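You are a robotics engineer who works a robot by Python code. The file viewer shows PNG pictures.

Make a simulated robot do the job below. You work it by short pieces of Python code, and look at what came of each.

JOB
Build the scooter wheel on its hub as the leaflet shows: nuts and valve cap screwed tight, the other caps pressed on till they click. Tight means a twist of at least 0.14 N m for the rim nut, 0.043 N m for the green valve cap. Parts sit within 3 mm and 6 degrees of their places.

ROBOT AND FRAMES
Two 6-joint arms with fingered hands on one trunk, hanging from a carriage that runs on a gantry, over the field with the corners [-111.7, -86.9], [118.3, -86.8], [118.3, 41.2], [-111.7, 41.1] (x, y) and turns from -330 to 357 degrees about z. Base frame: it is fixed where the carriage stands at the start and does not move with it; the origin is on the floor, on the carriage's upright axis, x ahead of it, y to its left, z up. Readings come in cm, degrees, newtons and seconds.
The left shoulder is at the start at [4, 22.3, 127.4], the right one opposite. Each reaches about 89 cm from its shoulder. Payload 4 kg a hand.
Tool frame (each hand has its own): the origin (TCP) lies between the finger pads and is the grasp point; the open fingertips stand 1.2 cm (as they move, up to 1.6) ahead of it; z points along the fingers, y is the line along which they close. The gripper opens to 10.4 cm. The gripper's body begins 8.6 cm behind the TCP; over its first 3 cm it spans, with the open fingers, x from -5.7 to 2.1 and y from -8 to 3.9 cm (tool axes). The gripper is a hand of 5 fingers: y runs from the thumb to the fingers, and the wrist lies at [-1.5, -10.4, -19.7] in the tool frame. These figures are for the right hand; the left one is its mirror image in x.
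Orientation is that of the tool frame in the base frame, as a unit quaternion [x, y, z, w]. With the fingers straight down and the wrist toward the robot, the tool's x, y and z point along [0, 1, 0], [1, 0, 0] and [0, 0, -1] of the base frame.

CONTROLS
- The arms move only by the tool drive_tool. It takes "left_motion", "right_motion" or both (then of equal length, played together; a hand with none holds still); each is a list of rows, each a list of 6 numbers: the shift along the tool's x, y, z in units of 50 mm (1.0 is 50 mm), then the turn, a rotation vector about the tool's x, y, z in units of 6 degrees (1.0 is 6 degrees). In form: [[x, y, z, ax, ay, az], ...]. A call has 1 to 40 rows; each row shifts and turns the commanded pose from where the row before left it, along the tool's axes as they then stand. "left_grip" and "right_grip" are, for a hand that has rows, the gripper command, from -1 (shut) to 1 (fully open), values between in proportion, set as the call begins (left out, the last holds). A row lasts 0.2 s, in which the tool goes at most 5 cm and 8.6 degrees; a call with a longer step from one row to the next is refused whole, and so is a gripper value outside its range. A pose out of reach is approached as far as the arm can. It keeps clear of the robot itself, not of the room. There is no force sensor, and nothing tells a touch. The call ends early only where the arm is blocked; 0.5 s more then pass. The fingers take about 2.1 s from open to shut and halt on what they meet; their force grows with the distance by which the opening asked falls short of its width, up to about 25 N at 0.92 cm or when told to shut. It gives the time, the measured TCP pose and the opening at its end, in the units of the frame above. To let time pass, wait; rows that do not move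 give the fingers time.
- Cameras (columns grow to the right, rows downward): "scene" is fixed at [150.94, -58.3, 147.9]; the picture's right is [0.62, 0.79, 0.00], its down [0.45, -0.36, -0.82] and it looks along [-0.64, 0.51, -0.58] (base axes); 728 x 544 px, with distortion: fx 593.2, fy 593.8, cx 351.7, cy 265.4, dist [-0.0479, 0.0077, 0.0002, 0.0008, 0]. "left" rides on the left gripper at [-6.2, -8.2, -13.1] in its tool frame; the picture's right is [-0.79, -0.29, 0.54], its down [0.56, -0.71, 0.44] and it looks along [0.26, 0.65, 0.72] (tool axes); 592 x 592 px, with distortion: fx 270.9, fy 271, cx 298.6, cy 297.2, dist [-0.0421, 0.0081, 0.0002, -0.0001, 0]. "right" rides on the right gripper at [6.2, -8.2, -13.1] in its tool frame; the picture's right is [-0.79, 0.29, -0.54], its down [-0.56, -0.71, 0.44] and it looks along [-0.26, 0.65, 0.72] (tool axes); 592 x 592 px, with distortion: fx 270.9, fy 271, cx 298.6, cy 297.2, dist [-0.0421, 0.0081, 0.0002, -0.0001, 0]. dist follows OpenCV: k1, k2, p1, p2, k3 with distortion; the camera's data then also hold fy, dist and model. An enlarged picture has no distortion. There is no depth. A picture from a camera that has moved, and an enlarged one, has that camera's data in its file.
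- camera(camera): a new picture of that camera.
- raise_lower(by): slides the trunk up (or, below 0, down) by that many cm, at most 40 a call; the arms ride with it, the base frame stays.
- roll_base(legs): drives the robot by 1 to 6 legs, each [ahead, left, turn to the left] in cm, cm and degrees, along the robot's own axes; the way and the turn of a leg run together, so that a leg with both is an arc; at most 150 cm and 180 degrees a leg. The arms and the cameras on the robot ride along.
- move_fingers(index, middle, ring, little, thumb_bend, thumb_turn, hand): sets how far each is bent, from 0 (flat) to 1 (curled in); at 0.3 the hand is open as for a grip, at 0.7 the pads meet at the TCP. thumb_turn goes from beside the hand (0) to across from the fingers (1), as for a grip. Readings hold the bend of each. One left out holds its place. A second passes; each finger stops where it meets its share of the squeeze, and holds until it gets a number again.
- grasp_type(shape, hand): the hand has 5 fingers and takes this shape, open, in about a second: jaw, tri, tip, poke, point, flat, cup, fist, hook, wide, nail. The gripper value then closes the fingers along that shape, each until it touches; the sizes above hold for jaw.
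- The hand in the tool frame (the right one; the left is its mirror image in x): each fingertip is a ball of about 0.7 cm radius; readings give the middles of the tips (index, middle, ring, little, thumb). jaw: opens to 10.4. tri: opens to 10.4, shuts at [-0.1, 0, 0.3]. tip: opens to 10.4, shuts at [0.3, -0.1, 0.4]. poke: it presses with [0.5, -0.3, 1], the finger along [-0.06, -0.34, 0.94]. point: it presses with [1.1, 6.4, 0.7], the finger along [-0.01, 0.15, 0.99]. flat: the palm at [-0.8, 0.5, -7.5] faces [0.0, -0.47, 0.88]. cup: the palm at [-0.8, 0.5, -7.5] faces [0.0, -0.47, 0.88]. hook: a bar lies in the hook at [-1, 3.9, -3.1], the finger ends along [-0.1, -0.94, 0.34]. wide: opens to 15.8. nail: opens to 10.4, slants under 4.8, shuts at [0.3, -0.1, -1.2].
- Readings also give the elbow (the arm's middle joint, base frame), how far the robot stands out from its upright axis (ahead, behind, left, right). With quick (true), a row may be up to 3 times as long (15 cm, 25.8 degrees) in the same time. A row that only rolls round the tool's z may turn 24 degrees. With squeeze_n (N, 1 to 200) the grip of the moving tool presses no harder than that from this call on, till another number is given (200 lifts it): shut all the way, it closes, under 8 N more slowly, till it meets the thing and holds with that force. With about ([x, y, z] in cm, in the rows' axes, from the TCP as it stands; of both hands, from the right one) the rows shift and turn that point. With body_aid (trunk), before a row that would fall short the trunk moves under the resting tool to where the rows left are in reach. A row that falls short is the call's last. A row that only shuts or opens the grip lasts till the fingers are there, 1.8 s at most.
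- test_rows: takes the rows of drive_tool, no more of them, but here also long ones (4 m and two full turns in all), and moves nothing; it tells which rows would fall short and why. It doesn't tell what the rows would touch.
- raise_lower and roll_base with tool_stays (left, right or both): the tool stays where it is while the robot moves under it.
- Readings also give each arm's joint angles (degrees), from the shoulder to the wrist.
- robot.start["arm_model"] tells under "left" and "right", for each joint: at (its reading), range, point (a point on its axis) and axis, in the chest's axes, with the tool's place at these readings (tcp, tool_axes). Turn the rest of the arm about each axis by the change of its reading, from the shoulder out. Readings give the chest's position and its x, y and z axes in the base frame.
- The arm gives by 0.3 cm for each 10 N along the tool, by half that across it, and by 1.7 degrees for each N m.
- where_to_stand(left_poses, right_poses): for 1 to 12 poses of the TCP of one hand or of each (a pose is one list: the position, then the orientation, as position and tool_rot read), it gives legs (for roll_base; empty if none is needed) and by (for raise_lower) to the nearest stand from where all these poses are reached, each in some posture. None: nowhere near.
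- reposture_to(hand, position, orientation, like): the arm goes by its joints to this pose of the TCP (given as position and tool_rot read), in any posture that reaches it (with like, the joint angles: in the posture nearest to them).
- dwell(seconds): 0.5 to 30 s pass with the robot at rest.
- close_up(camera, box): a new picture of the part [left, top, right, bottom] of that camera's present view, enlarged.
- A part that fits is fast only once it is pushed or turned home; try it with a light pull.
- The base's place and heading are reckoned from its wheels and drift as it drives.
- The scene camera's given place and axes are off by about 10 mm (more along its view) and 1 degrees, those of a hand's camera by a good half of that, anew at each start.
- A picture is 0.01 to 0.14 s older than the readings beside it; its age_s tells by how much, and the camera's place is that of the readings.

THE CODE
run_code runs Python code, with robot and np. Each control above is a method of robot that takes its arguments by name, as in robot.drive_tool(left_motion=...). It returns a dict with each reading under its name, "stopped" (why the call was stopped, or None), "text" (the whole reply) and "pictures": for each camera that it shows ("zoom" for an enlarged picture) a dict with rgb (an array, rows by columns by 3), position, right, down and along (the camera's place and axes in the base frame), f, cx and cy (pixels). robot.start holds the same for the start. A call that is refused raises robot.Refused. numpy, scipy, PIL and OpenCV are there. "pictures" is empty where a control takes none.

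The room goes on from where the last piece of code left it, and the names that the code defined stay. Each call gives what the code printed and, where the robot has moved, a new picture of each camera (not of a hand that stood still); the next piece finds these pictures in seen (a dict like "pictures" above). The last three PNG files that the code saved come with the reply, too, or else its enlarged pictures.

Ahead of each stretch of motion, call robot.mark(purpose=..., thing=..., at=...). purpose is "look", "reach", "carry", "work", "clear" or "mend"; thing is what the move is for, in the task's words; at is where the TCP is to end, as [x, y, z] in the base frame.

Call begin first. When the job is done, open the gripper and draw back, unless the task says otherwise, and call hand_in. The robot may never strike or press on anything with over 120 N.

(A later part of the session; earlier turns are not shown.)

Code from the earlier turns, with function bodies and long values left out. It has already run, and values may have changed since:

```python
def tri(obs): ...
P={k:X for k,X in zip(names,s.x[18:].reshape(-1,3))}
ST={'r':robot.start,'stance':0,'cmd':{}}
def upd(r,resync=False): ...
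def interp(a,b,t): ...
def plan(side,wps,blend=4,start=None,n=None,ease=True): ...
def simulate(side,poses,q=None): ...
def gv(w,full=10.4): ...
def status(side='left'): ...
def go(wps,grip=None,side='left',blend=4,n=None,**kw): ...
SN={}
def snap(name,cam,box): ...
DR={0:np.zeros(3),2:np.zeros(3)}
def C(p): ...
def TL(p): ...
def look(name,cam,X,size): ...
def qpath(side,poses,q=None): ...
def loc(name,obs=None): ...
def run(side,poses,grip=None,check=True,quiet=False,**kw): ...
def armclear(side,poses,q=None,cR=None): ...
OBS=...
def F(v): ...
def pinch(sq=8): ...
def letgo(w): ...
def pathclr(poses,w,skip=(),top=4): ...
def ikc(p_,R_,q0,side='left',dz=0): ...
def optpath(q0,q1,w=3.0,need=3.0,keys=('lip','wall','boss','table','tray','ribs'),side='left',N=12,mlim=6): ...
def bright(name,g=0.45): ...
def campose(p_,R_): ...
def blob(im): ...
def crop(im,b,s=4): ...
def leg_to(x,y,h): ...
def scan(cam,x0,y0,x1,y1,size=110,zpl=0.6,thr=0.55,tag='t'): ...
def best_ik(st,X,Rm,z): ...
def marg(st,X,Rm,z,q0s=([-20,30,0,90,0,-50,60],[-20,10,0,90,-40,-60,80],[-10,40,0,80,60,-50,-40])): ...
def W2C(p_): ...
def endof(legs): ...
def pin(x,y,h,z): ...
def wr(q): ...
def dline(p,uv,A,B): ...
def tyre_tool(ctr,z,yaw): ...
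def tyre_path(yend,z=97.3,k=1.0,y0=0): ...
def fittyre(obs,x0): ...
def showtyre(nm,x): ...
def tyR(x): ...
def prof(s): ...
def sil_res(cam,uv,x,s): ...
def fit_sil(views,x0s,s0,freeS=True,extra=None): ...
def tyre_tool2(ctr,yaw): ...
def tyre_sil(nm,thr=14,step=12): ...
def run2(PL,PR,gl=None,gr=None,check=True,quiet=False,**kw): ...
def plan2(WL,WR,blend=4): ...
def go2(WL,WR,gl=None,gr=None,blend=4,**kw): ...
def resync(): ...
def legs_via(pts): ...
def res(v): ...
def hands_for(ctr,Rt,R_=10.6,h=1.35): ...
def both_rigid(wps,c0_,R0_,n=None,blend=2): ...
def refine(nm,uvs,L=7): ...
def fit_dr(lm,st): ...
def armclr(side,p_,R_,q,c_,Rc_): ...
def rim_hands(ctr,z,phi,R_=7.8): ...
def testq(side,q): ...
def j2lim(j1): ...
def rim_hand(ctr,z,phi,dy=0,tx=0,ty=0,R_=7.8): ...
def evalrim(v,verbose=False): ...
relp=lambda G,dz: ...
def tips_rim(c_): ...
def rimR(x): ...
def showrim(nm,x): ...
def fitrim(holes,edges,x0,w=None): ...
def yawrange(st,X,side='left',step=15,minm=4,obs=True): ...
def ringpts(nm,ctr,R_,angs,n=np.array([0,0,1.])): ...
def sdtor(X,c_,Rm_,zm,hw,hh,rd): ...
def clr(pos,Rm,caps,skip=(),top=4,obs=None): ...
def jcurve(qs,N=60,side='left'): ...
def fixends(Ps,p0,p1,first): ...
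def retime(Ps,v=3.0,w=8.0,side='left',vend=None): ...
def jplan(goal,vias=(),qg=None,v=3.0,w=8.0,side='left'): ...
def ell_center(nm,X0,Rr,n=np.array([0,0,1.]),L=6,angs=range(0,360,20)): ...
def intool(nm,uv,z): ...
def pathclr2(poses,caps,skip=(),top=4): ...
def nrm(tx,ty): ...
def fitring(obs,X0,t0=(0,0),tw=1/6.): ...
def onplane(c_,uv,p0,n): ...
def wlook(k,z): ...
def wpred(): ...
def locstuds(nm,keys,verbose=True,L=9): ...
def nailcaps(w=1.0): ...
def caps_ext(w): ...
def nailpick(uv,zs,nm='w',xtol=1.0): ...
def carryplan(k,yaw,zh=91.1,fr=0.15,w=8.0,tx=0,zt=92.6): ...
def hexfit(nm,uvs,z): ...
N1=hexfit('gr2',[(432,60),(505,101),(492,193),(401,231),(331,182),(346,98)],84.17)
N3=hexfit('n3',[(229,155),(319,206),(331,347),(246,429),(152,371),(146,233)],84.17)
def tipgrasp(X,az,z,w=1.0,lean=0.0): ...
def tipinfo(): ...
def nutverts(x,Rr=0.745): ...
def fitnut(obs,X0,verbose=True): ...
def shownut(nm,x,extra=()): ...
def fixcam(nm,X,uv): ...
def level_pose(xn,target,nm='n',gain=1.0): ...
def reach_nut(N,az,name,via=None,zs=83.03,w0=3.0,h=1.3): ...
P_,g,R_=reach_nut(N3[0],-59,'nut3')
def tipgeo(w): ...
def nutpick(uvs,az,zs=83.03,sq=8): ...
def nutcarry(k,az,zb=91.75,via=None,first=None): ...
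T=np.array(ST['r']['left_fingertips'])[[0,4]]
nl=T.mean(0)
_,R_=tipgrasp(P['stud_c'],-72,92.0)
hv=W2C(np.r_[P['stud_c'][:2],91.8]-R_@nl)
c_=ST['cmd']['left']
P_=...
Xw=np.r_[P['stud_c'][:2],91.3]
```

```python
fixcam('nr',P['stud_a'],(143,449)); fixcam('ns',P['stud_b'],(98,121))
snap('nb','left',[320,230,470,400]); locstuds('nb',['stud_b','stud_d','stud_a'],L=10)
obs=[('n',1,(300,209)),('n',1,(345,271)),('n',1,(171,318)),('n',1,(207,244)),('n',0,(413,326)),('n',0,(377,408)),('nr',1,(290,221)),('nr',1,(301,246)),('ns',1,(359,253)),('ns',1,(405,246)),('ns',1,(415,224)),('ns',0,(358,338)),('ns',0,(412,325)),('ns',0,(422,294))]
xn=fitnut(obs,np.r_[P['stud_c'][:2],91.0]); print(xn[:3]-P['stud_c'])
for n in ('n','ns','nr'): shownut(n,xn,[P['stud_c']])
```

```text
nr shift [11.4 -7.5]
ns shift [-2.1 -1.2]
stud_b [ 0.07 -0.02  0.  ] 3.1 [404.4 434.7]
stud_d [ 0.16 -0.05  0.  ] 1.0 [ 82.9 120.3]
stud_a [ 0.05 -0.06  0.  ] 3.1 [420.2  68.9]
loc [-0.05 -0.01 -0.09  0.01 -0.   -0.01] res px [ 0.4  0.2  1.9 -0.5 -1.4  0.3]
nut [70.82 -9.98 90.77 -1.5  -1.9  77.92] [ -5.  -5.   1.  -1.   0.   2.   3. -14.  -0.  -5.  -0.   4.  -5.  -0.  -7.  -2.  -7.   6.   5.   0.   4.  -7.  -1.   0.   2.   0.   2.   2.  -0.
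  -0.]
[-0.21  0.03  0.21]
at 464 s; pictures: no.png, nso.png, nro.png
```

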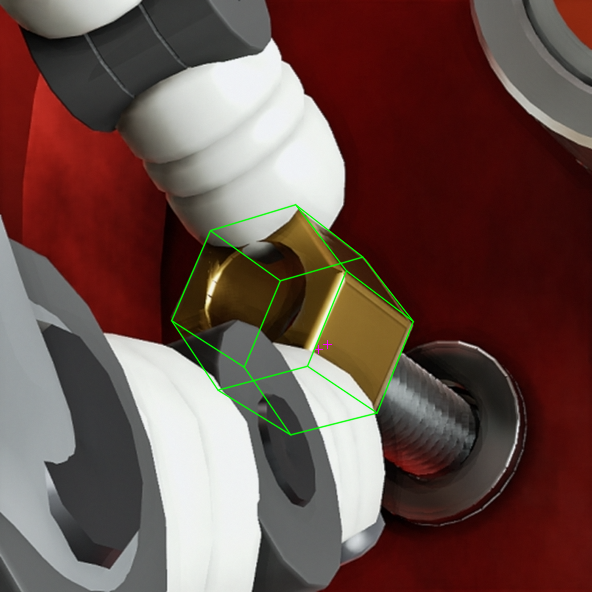

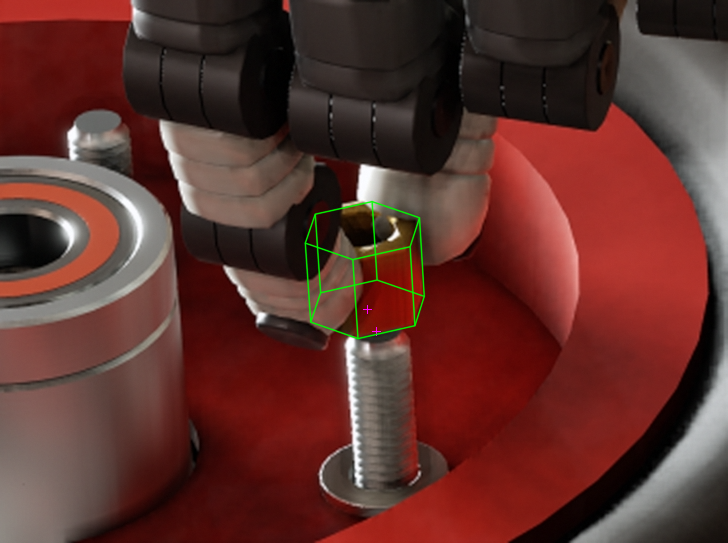

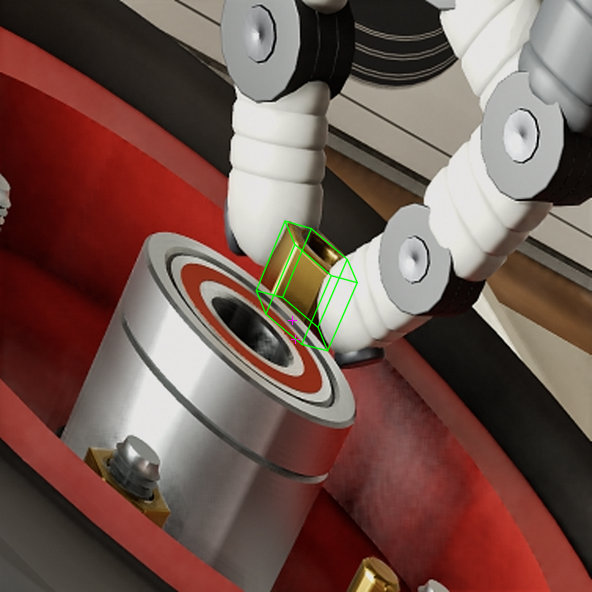

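```python
p_,Rm=TL('n'); NL=(Rm.T@(xn[:3]-p_),Rm.T@nrm(*xn[3:5]))
p1,R1=level_pose(xn,np.r_[P['stud_c'][:2]+[-0.04,0],90.72],gain=0.7)
r=go([(p1,R1,0.2)])
snap('n','left',[275,305,350,380]); look('ns','scene',Xw,50); snap('nb','left',[320,230,470,400]); locstuds('nb',['stud_b','stud_d','stud_a'],L=10,verbose=False)
p_,Rm=TL('n'); d=p_+Rm@NL[0]-P['stud_c']; print(d)
if np.linalg.norm(d[:2])<0.13:
    c_=ST['cmd']['left']; dd=np.r_[-d[:2]*0.5,0]
    r=go([(c_[0]+dd+[0,0,-(d[2]+0.55)],c_[1],0.2)]); tipinfo()
    snap('n','left',[275,305,350,380]); look('ns','scene',Xw,50)
```

```text
left t 465.2 pos [71.43 -9.98 92.11] yaw -55.5 dev [-0.02 -0.06  0.01] rot dev [0.05 0.02 0.25] w 0.93 q [-42.  44.   0. 104.  31. -21.  10.] chest z 149.44
loc [-0.03 -0.   -0.09  0.01 -0.01 -0.01] res px [ 0.3  0.2  1.8 -0.5 -1.4  0.2]
[0.03 0.   0.28]
left t 466.6 pos [71.32 -9.9  91.14] yaw -55.5 dev [-0.11  0.02 -0.13] rot dev [0.16 0.06 0.25] w 0.93 q [-41.  42.   0. 103.  33. -21.   7.] chest z 149.44
tips [[-0.56, 0.97, 0.39], [0.06, -1.2, 0.3]] dist 2.26 z [90.78 90.81]
at 467 s; pictures: scene, left, nb.png, n.png, ns.png
```

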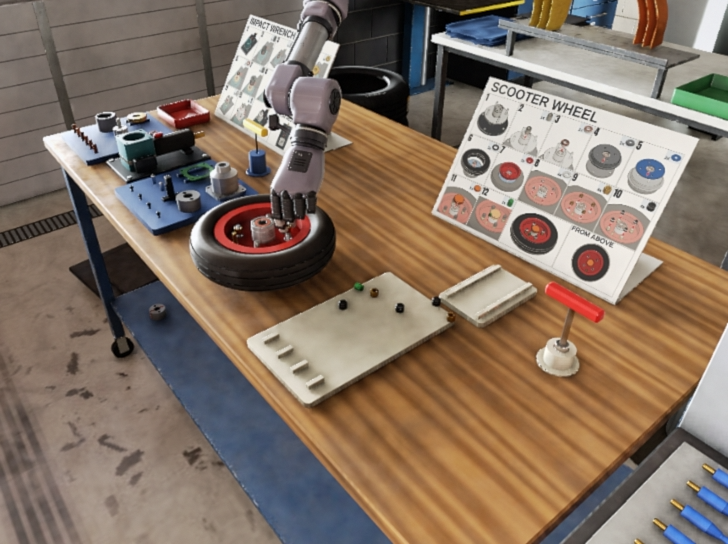

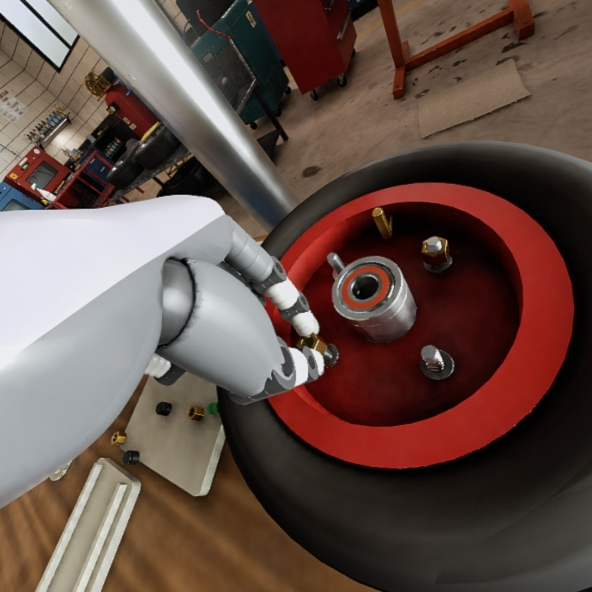

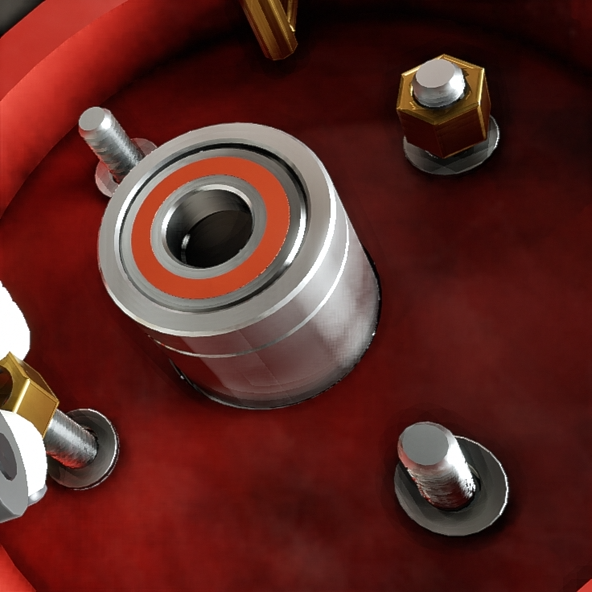

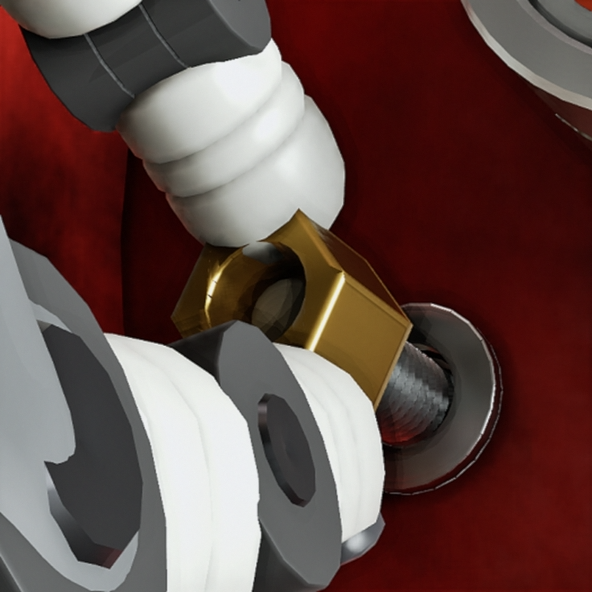

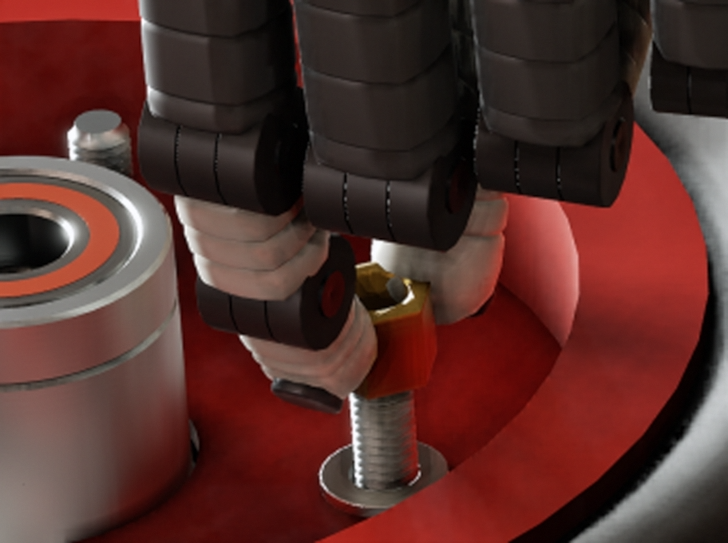

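```python
robot.mark(purpose='clear',thing='brass nut',at=F(ST['cmd']['left'][0]+[0,0,3]))
letgo(2.1); look('ns','scene',np.r_[P['stud_c'][:2],89.5],40)
OBS['nutc']=('c',P['stud_c'][:2].copy(),0.75,88.4,90.15)
P_,g,R_=reach_nut(N1[0],-31.6,'nut1'); print([q.round()[4:].tolist() for q,ok in qpath('left',P_)])
s=simulate('left',P_)
if s['ok'] and s['jump']<25:
    robot.mark(purpose='reach',thing='brass nut',at=F(g))
    r=run('left',P_,grip=gv(3.0),squeeze_n=8)
    snap('n','left',[265,290,375,400])
```

```text
11 {'ok': True, 'margin': np.float64(21.5), 'jump': np.float64(11.9), 'elbow_z': 121, 'q': array([-13.,  35.,   0.,  63.,  14., -19.,  39.])} [(0.71, 'green', 'th'), (0.81, 'rlip', 'th'), (0.92, 'nut1', 'th'), (1.34, 'tray', 'th'), (1.37, 'nutc', 'th')] [(0.36, 'green', 'th'), (2.19, 'cap2', 'idx')] (array([-10.57,  33.96,   0.  ,  58.83,  15.66, -16.88,  36.05]), np.True_)
[[31.0, -21.0, 10.0], [24.0, -20.0, 21.0], [18.0, -19.0, 33.0], [15.0, -19.0, 41.0], [14.0, -20.0, 47.0], [15.0, -22.0, 48.0], [15.0, -23.0, 46.0], [14.0, -22.0, 44.0], [14.0, -21.0, 43.0], [14.0, -19.0, 40.0], [14.0, -19.0, 39.0]]
left t 470.8 pos [88.36 -3.79 85.52] yaw -15.5 dev [ 0.01 -0.04 -0.08] rot dev [-0.25  0.09 -0.1 ] w 2.99 q [-13.  36.   0.  63.  15. -19.  39.] chest z 149.44
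at 471 s; pictures: scene, left, ns.png, n.png
```

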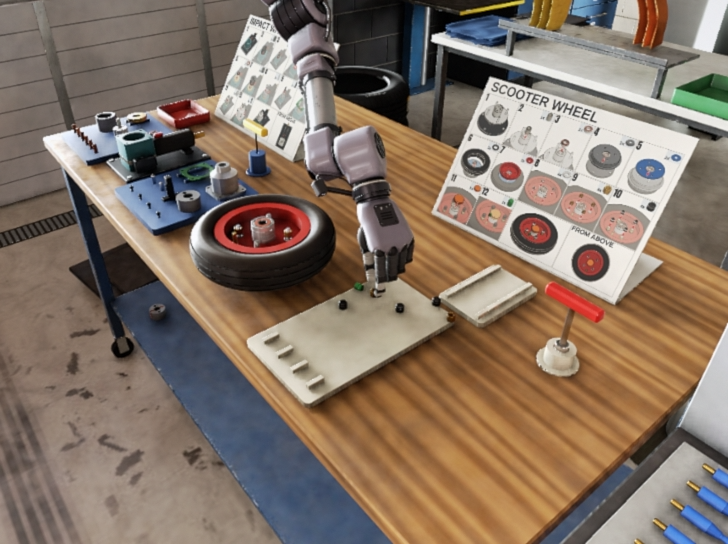

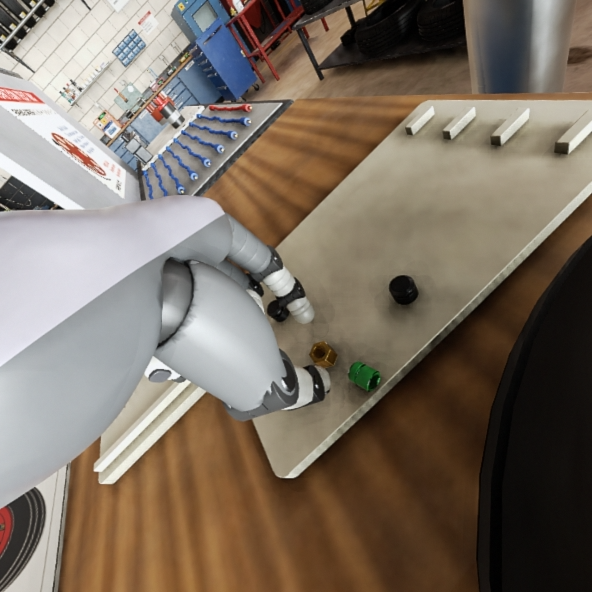

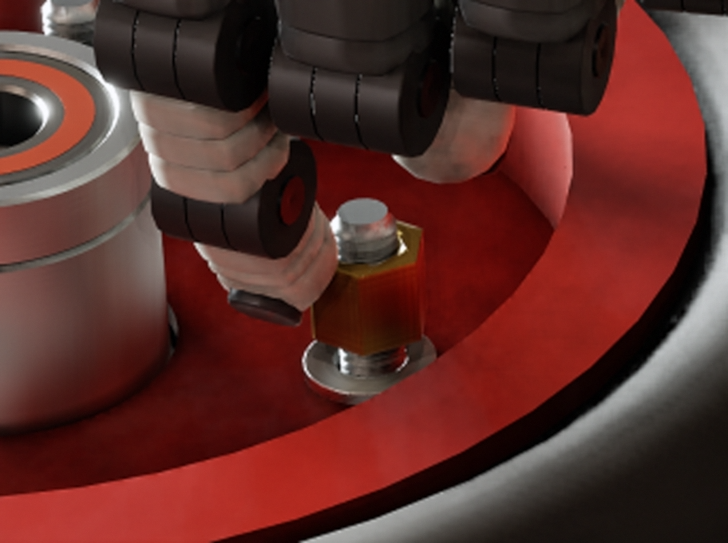

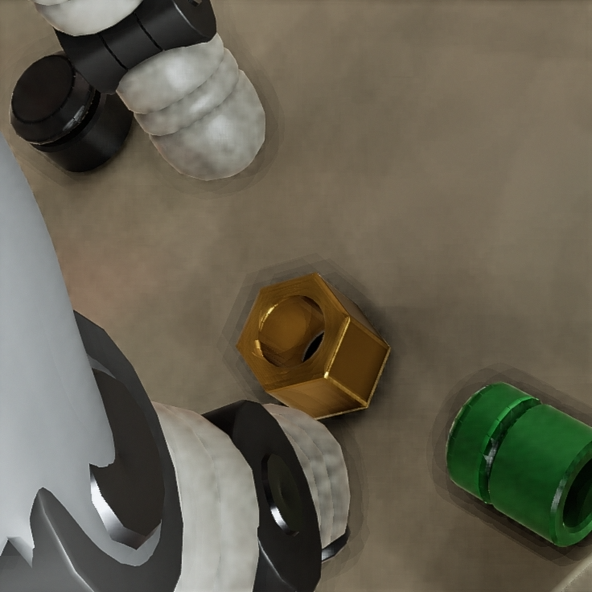

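```python
snap('gr3','left',[335,345,400,410])
nutpick([(316,272),(351,317),(328,374),(269,391),(236,347),(260,289)],-31.6)
OBS.pop('nut1',None)
robot.mark(purpose='carry',thing='brass nut',at=F(np.r_[P['stud_b'][:2],91]))
P_=nutcarry('stud_b',38,zb=91.85,via=np.array([84,-3.5,94.2])); r=run('left',P_); tipinfo()
Xw=np.r_[P['stud_b'][:2],91.3]; snap('n','left',[275,305,350,380]); look('ns','scene',Xw,50); snap('nb','left',[320,230,490,410])
```

```text
n [87.97 -3.95 84.15] R [0.74 0.74 0.74 0.73 0.75 0.75] flat normal az 29.1
left t 472.0 pos [88.37 -3.52 84.34] yaw -15.6 dev [0.04 0.21 0.08] rot dev [-0.27 -0.07 -0.19] w 2.99 q [-11.  34.   0.  59.  17. -17.  36.] chest z 149.45
left t 473.7 pos [88.26 -3.57 84.31] yaw -15.5 dev [-0.07  0.16  0.05] rot dev [-0.09  0.07 -0.09] w 0.94 q [-11.  34.   0.  59.  17. -17.  36.] chest z 149.44
tips [-0.58, 0.89, 0.33] [0.18, -1.33, 0.28]
tips [[-0.58, 0.89, 0.33], [0.18, -1.33, 0.28]] dist 2.35 z [84.04 83.96]
17 {'ok': True, 'margin': np.float64(24.1), 'jump': np.float64(15.6), 'elbow_z': 117, 'q': array([-24.,   4.,   0., 102., -36., -89., 109.])} [(0.67, 'studb', 'th'), (1.74, 'rlip', 'th'), (1.76, 'tyre', 'th'), (1.84, 'boss', 'th')]
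left t 477.5 pos [64.4  -9.65 92.09] yaw 54.0 dev [-0.1   0.08 -0.07] rot dev [-0.   -0.06 -0.16] w 0.85 q [-24.   3.   0. 102. -36. -89. 109.] chest z 149.44
tips [[-0.58, 0.89, 0.33], [0.03, -1.3, 0.24]] dist 2.28 z [91.82 91.78]
at 477 s; pictures: scene, left, n.png, ns.png, nb.png
```

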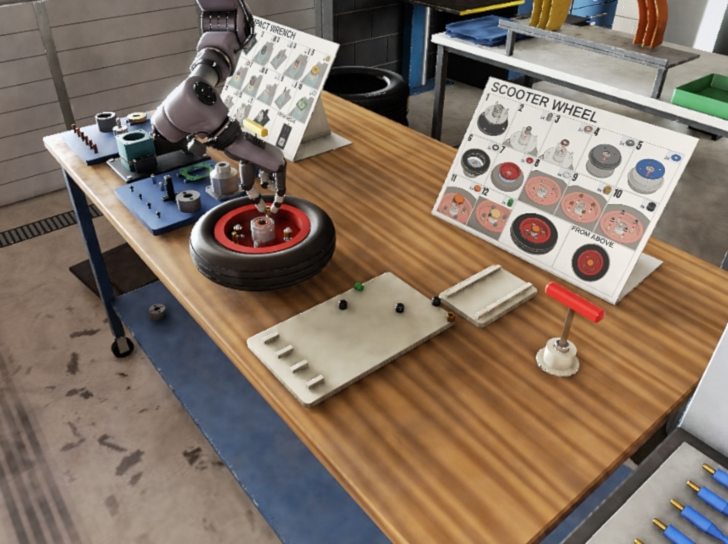

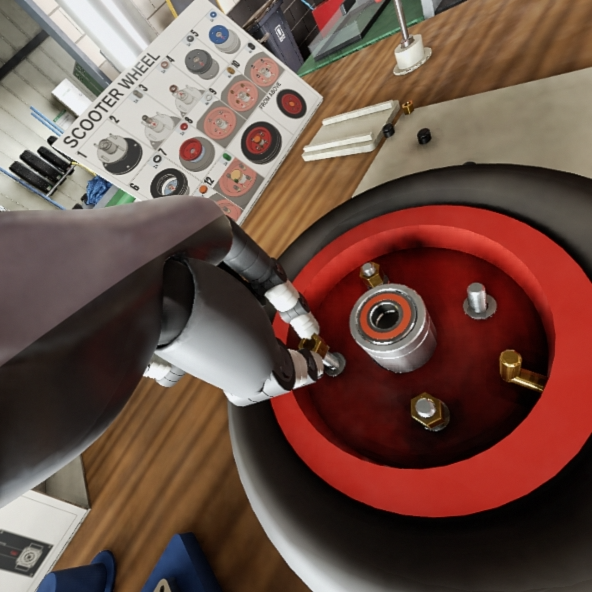

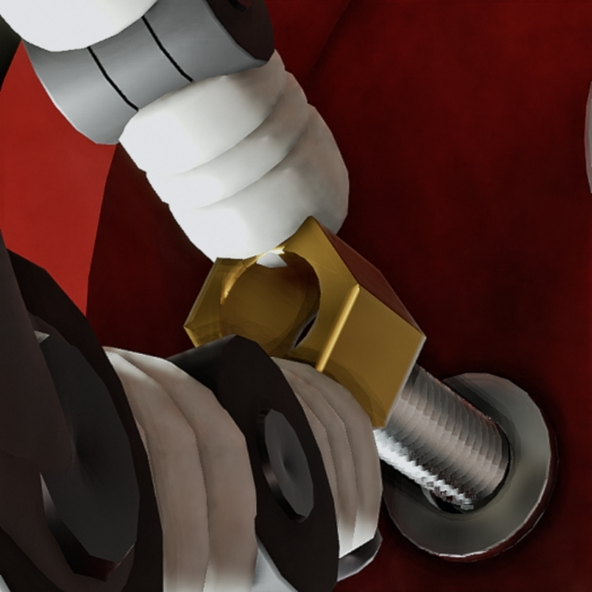

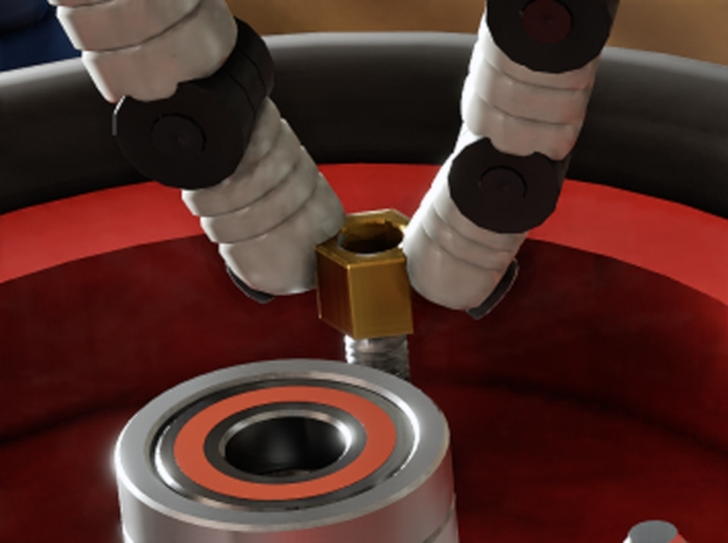

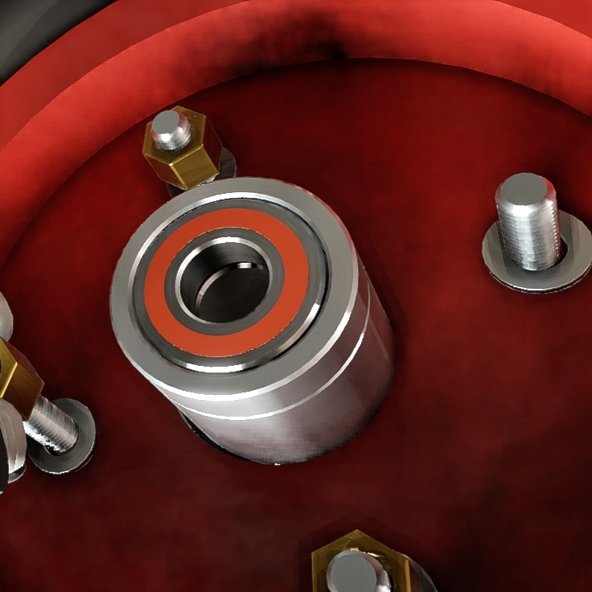

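```python
fixcam('ns',P['stud_c'],(655,531))
loc('nb',[(P['stud_c'],(166,122)),(P['stud_d'],(524,189)),(P['stud_a'],(351,573))])
obs=[('n',1,(311,215)),('n',1,(360,285)),('n',1,(184,329)),('n',0,(426,338)),('n',0,(386,427)),('ns',1,(317,245)),('ns',1,(349,262)),('ns',1,(392,209)),('ns',1,(405,257)),('ns',0,(319,316)),('ns',0,(354,339)),('ns',0,(412,333))]
xn=fitnut(obs,np.r_[P['stud_b'][:2],91.0]); d=xn[:3]-P['stud_b']; print(d)
def seat_nut(xn,k,depth=0.55,tol=0.13):
    d=xn[:3]-P[k]; p_,Rm=TL('n'); global NL; NL=(Rm.T@(xn[:3]-p_),Rm.T@nrm(*xn[3:5]))
    p1,R1=level_pose(xn,np.r_[P[k][:2]+d[:2]*0.2,90.7],gain=0.7)
    if np.linalg.norm(d[:2])<tol and np.hypot(*xn[3:5])<5: go([(p1,R1,0.2,2),(p1-[0,0,0.14+depth],R1,0.2)],blend=0.05); print('seated')
    else: go([(p1,R1,0.2,2.5)]); print('aligned only')
    tipinfo(); snap('n','left',[275,305,350,380]); look('ns','scene',np.r_[P[k][:2],91.3],50)
seat_nut(xn,'stud_b')
```

```text
ns shift [ 0.8 -3.6]
loc [ 0.07 -0.02 -0.04  0.01 -0.    0.08] res px [-0.2  0.1 -0.5  0.2  0.9 -0.3]
nut [ 64.6  -10.02  90.77   0.24   0.27   5.77] [ 1.  2. -2. -1.  1. -1.  1.  1.  1.  2. -5. -3. -1.  2.  1. -2.  2. -0.  1.  1.  1. -0.  1. -2.  0.  0.]
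[ 0.04 -0.01  0.19]
left t 478.7 pos [64.41 -9.79 91.32] yaw 54.0 dev [-0.05 -0.07 -0.08] rot dev [ 0.06  0.16 -0.17] w 0.8 q [-24.   3.   0. 101. -36. -88. 109.] chest z 149.44
seated
tips [[-0.58, 0.89, 0.33], [0.08, -1.38, 0.28]] dist 2.36 z [91.05 90.97]
at 479 s; pictures: scene, left, n.png, ns.png
```

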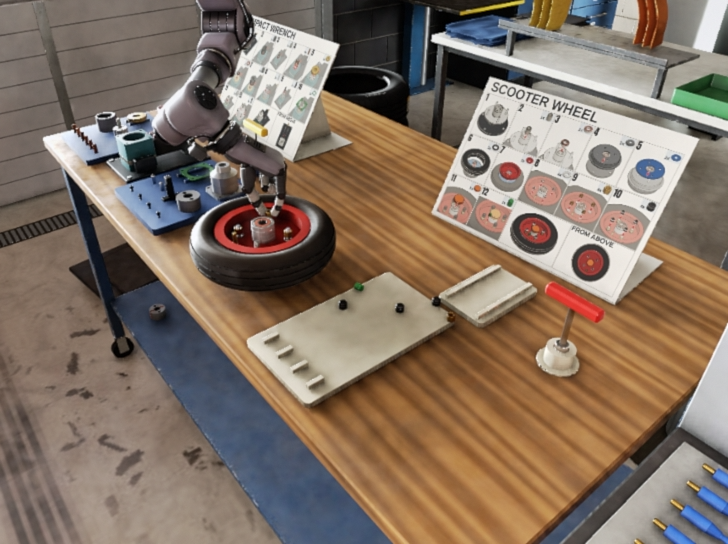

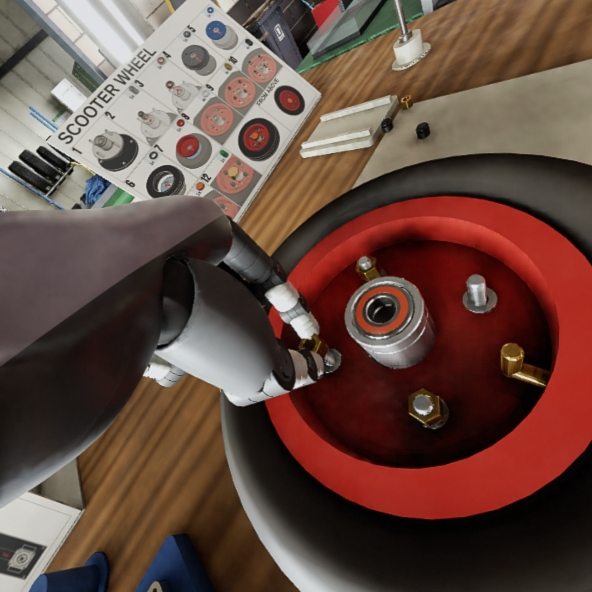

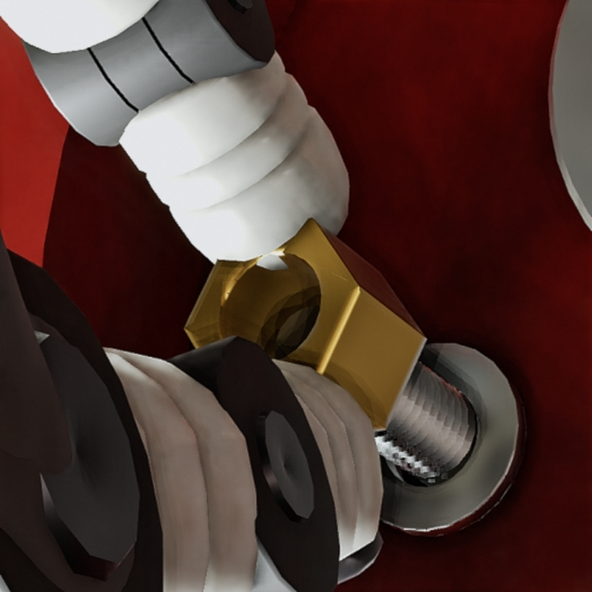

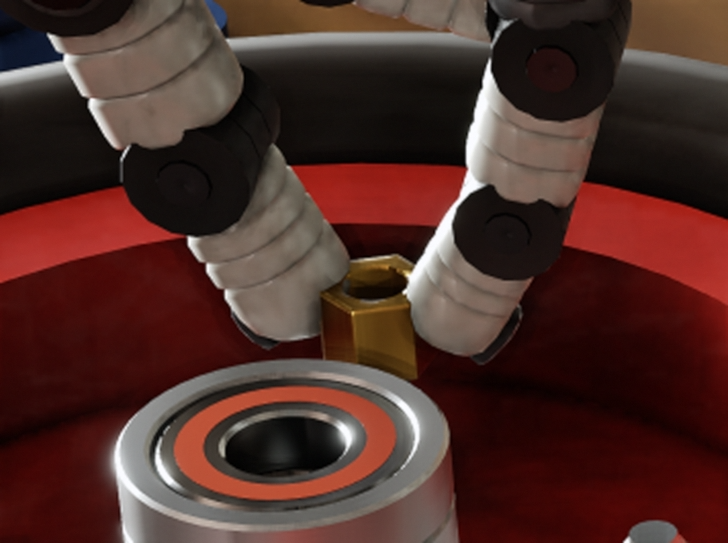

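```python
robot.mark(purpose='clear',thing='brass nut',at=F(ST['cmd']['left'][0]+[0,0,3]))
letgo(2.1); snap('n0','left',[275,305,365,395]); OBS['nutb']=('c',P['stud_b'][:2].copy(),0.75,88.4,90.15)
g,R_=tipgrasp(np.r_[100.85,1.63,0],-1.4,83.87); g=W2C(g); c_=ST['cmd']['left']
print(clr(g,R_,caps_ext(3.0),skip=('nut4','tray','table'),top=3),[ (dz,ikc(g,R_,[0,40,0,40,0,-30,60],dz=dz)[0].round()) for dz in (-8,-10)])
P_=plan('left',[(np.r_[c_[0][:2],94.2],c_[1],1.6),(g+[0,0,1.3+9.5],R_,4,8.4)],blend=2.5); print(len(P_),simulate('left',P_),pathclr(P_,3.0),armclear('left',P_))
robot.mark(purpose='reach',thing='brass nut',at=F(g))
r=run('left',P_,grip=gv(3.0),squeeze_n=8)
snap('T0','left',[250,60,450,260]); snap('T1','left',[200,100,500,400])
r=upd(robot.raise_lower(by=-9.5)); resync(); status('left')
snap('n','left',[265,290,375,400])
```

```text
[(0.79, 'cap4', 'th'), (2.09, 'tray2', 'idx'), (4.39, 'cap2', 'th')] [(-8, array([ 10.,  41.,   0.,  40.,  10., -31.,  56.])), (-10, array([  5.,  43.,   0.,  49.,  12., -36.,  59.]))]
13 {'ok': True, 'margin': np.float64(24.2), 'jump': np.float64(11.3), 'elbow_z': 117, 'q': array([  4.,  44.,   0.,  51.,  13., -38.,  59.])} [(1.35, 'nutb', 'th'), (1.35, 'studb', 'th'), (1.5, 'rlip', 'th'), (1.74, 'boss', 'th')] {'leaf1': 27.2, 'leaf2': 18.6, 'yellow': 14.8, 'silver': 17.9, 'T': 12.5, 'low': 97.5}
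left t 483.3 pos [100.98   2.15  95.02] yaw 15.0 dev [-0.03  0.12 -0.08] rot dev [ 0.01 -0.11  0.19] w 2.87 q [  4.  44.   0.  52.  12. -38.  60.] chest z 149.44
left t 485.0 pos [101.03   1.97  85.7 ] yaw 15.1 dev [ 0.01 -0.04  0.1 ] rot dev [ 0.09 -0.17  0.28] w 2.87 q [  3.  44.   0.  52.  12. -38.  60.] chest z 139.97
at 485 s; pictures: scene, right, left, T0.png, T1.png, n.png
```

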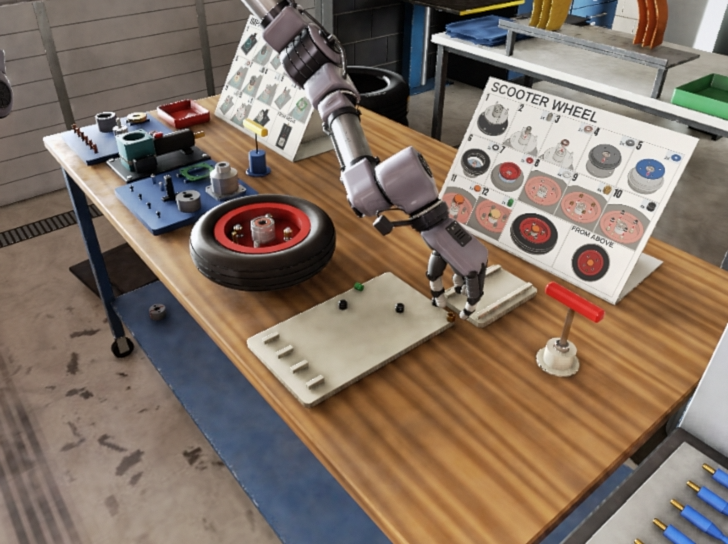

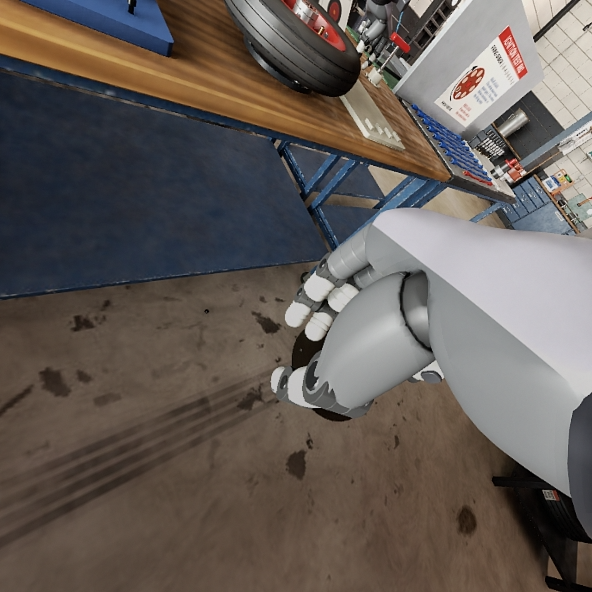

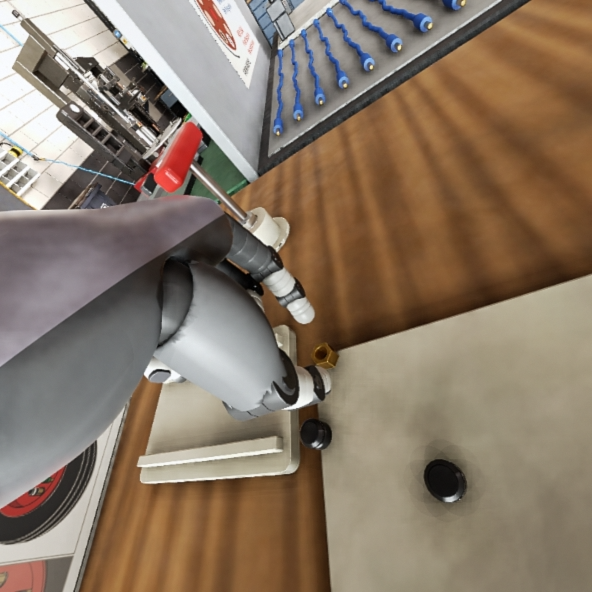

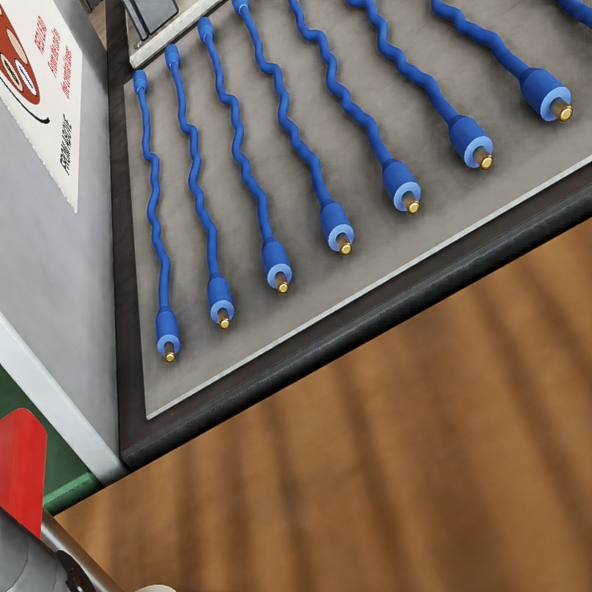

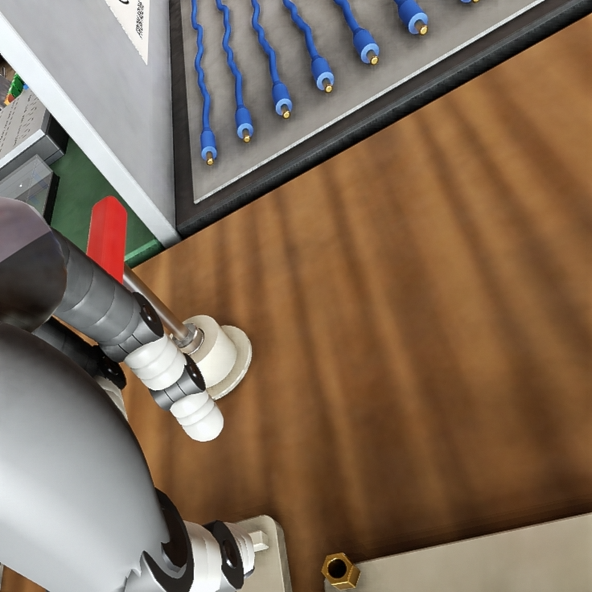

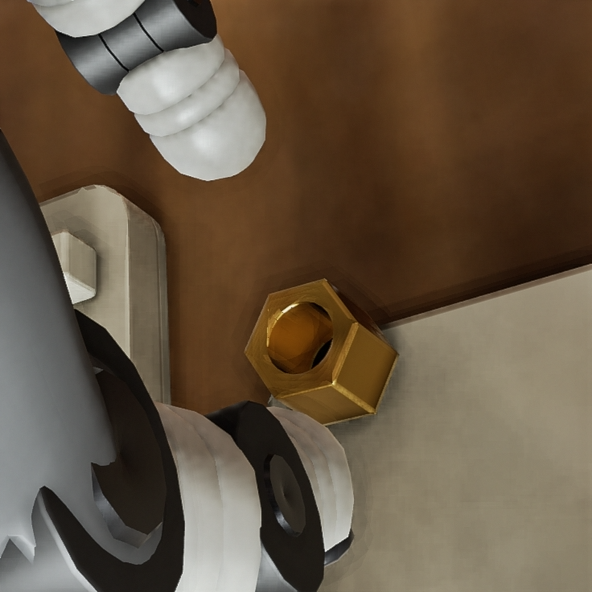

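```python
snap('T2','left',[130,105,310,285]); snap('c4','left',[280,400,360,480]); snap('c2','left',[405,440,485,520]); look('T3','scene',(117,8.2,89),120)
Xn,azn=hexfit('n',[(325,279),(359,323),(335,383),(275,397),(244,351),(268,294)],84.15); dev=TL('n')[0]-np.r_[DR[10][:2],0]-ST['cmd']['left'][0]
g,R_=tipgrasp(Xn+[-0.15,0,0],-1.4,83.8); g=W2C(g)-dev*[0.5,0.5,0]
go([(g,R_,0.6)]); pinch(8); tipinfo(); OBS.pop('nut4',None)
robot.mark(purpose='carry',thing='brass nut',at=F(np.r_[P['stud_d'][:2],91]))
r=upd(robot.raise_lower(by=8)); resync(); tipinfo()
T=np.array(ST['r']['left_fingertips'])[[0,4]]; nl=T.mean(0)
_,R_=tipgrasp(P['stud_d'],50,92.0); hv=W2C(np.r_[P['stud_d'][:2],91.85]-R_@nl); c_=ST['cmd']['left']
P_=plan('left',[(np.r_[c_[0][:2]*0.7+hv[:2]*0.3,94.2],interp(c_,(hv,R_),0.3)[1],3.2,8.4),(hv+[0,0,1.9],R_,3.2,8.4),(hv,R_,0.6)],blend=2.5); print(len(P_),simulate('left',P_),pathclr(P_,1.0))
if np.linalg.norm(T[0]-T[1])>2:
    r=run('left',P_); tipinfo()
Xw=np.r_[P['stud_d'][:2],91.3]; snap('n','left',[275,305,350,380]); look('ns','scene',Xw,50); snap('nb','left',[200,250,400,480])
```

```text
n [100.84   1.56  84.15] R [0.73 0.75 0.76 0.74 0.75 0.76] flat normal az 58.3
left t 486.3 pos [100.82   1.96  84.34] yaw 15.0 dev [-0.05 -0.04  0.11] rot dev [ 0.01 -0.11  0.19] w 2.95 q [  6.  42.   0.  48.  11. -36.  59.] chest z 139.97
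left t 488.0 pos [100.75   1.94  84.17] yaw 15.1 dev [-0.12 -0.06 -0.06] rot dev [ 0.   -0.12  0.28] w 0.74 q [  6.  42.   0.  48.  11. -35.  59.] chest z 139.97
tips [-0.57, 0.89, 0.37] [0.21, -1.17, 0.27]
tips [[-0.57, 0.89, 0.37], [0.21, -1.17, 0.27]] dist 2.20 z [83.86 83.83]
tips [[-0.57, 0.89, 0.37], [0.08, -1.3, 0.33]] dist 2.28 z [91.84 91.75]
15 {'ok': True, 'margin': np.float64(11.6), 'jump': np.float64(10.2), 'elbow_z': 113, 'q': array([  -5.,    4.,    0.,   90.,  -33., -101.,  113.])} [(0.73, 'studd', 'th'), (1.57, 'valve', 'th'), (1.6, 'rlip', 'th'), (1.79, 'tyre', 'th')]
left t 493.0 pos [ 70.62 -16.18  92.27] yaw 65.9 dev [-0.23  0.05  0.06] rot dev [-0.28 -0.05 -0.29] w 0.74 q [  -6.    4.    0.   90.  -33. -101.  113.] chest z 147.87
tips [[-0.57, 0.89, 0.37], [0.06, -1.27, 0.36]] dist 2.25 z [91.95 91.85]
at 493 s; pictures: scene, right, left, n.png, ns.png, nb.png
```

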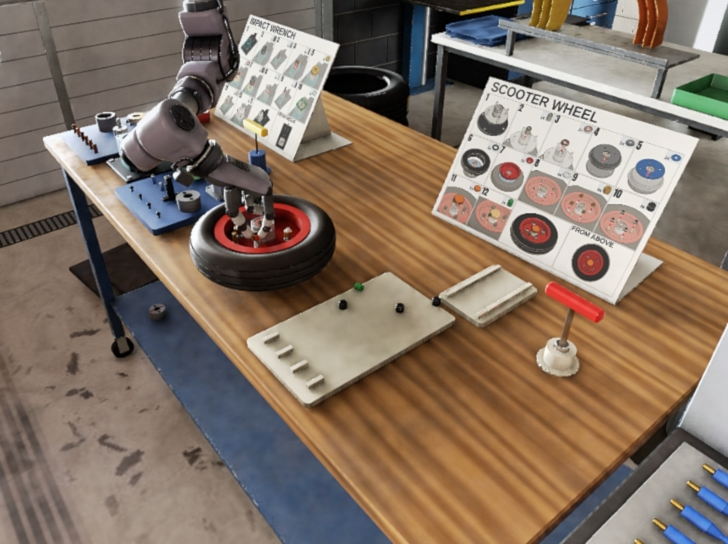

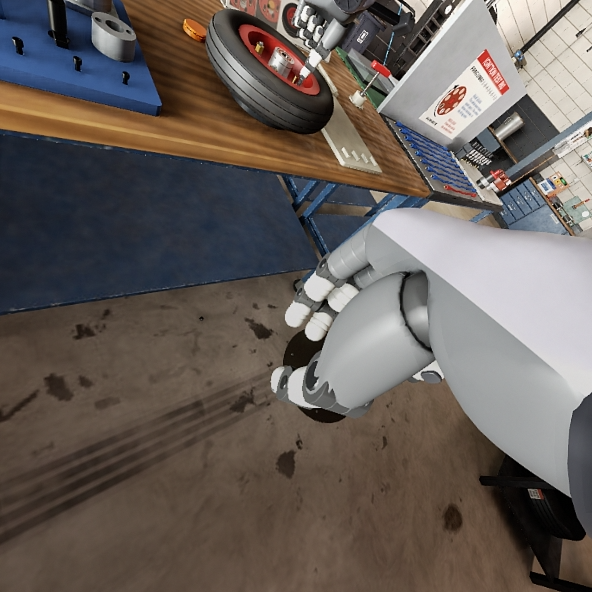

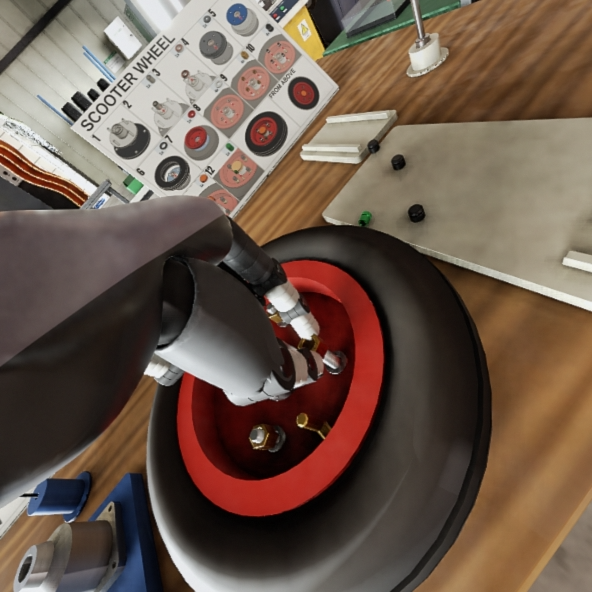

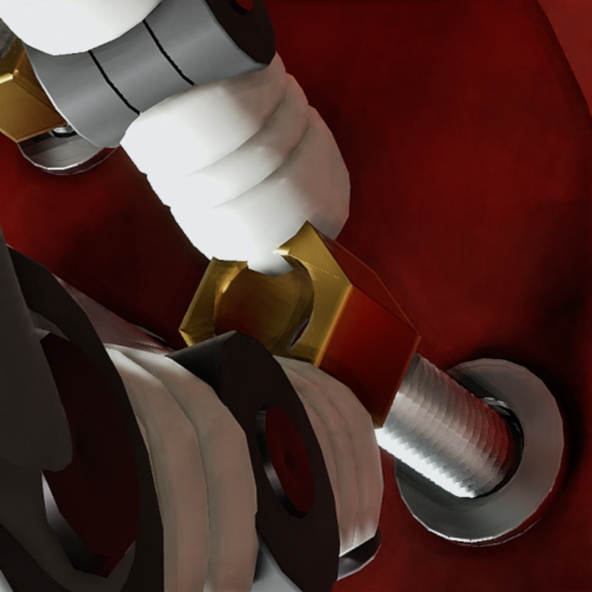

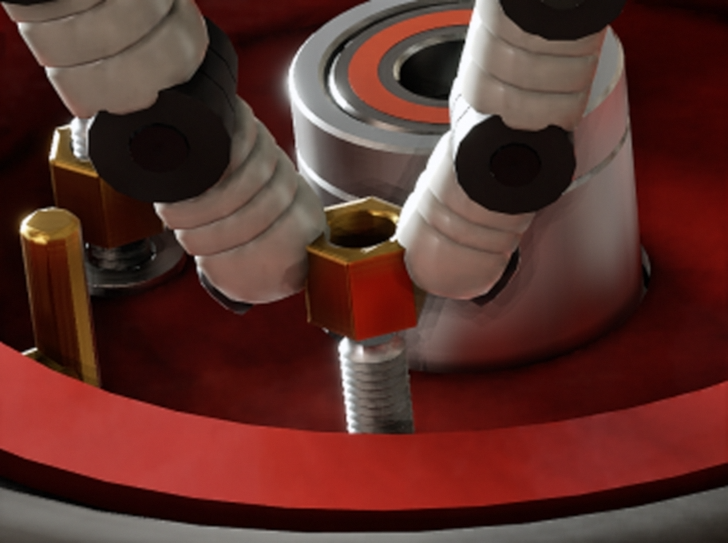

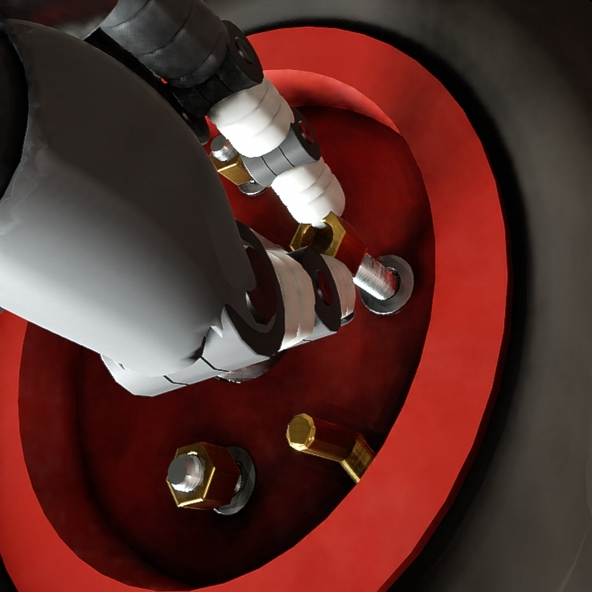

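```python
fixcam('ns',P['stud_d'],(371,336))
loc('nb',[(P['stud_c'],(219,146)),(P['stud_a'],(177,471)),(P['valve'],(299,431))])
obs=[('n',1,(308,222)),('n',1,(352,283)),('n',1,(179,332)),('n',0,(420,337)),('n',0,(381,426)),('ns',1,(307,247)),('ns',1,(349,264)),('ns',1,(371,196)),('ns',1,(405,248)),('ns',0,(309,321)),('ns',0,(354,342)),('ns',0,(416,325))]
xn=fitnut(obs,np.r_[P['stud_d'][:2],91.0]); d=xn[:3]-P['stud_d']; print(d)
seat_nut(xn,'stud_d'); snap('nb','left',[200,250,400,480])
```

```text
ns shift [-0.4  2.2]
loc [ 0.22 -0.07 -0.06  0.02 -0.03  0.03] res px [-0.5 -0.4  0.4 -0.1  0.8  0.2]
nut [ 71.04 -16.52  90.97   0.89   0.28  18.57] [-5. -6. -0.  0. -2. -2. -0. -1.  0.  1. -9. -1. -3.  1. -1.  1.  1.  1. -1.  3.  2.  1. -1.  2.  0.  0.]
[ 0.03 -0.02  0.42]
left t 494.3 pos [ 70.81 -16.18  91.23] yaw 66.0 dev [-0.01  0.02 -0.01] rot dev [ 0.05 -0.15 -0.19] w 0.74 q [ -6.   4.   0.  89. -32. -99. 115.] chest z 147.87
seated
tips [[-0.57, 0.89, 0.37], [0.06, -1.27, 0.36]] dist 2.25 z [90.92 90.81]
at 494 s; pictures: scene, left, n.png, ns.png, nb.png
```

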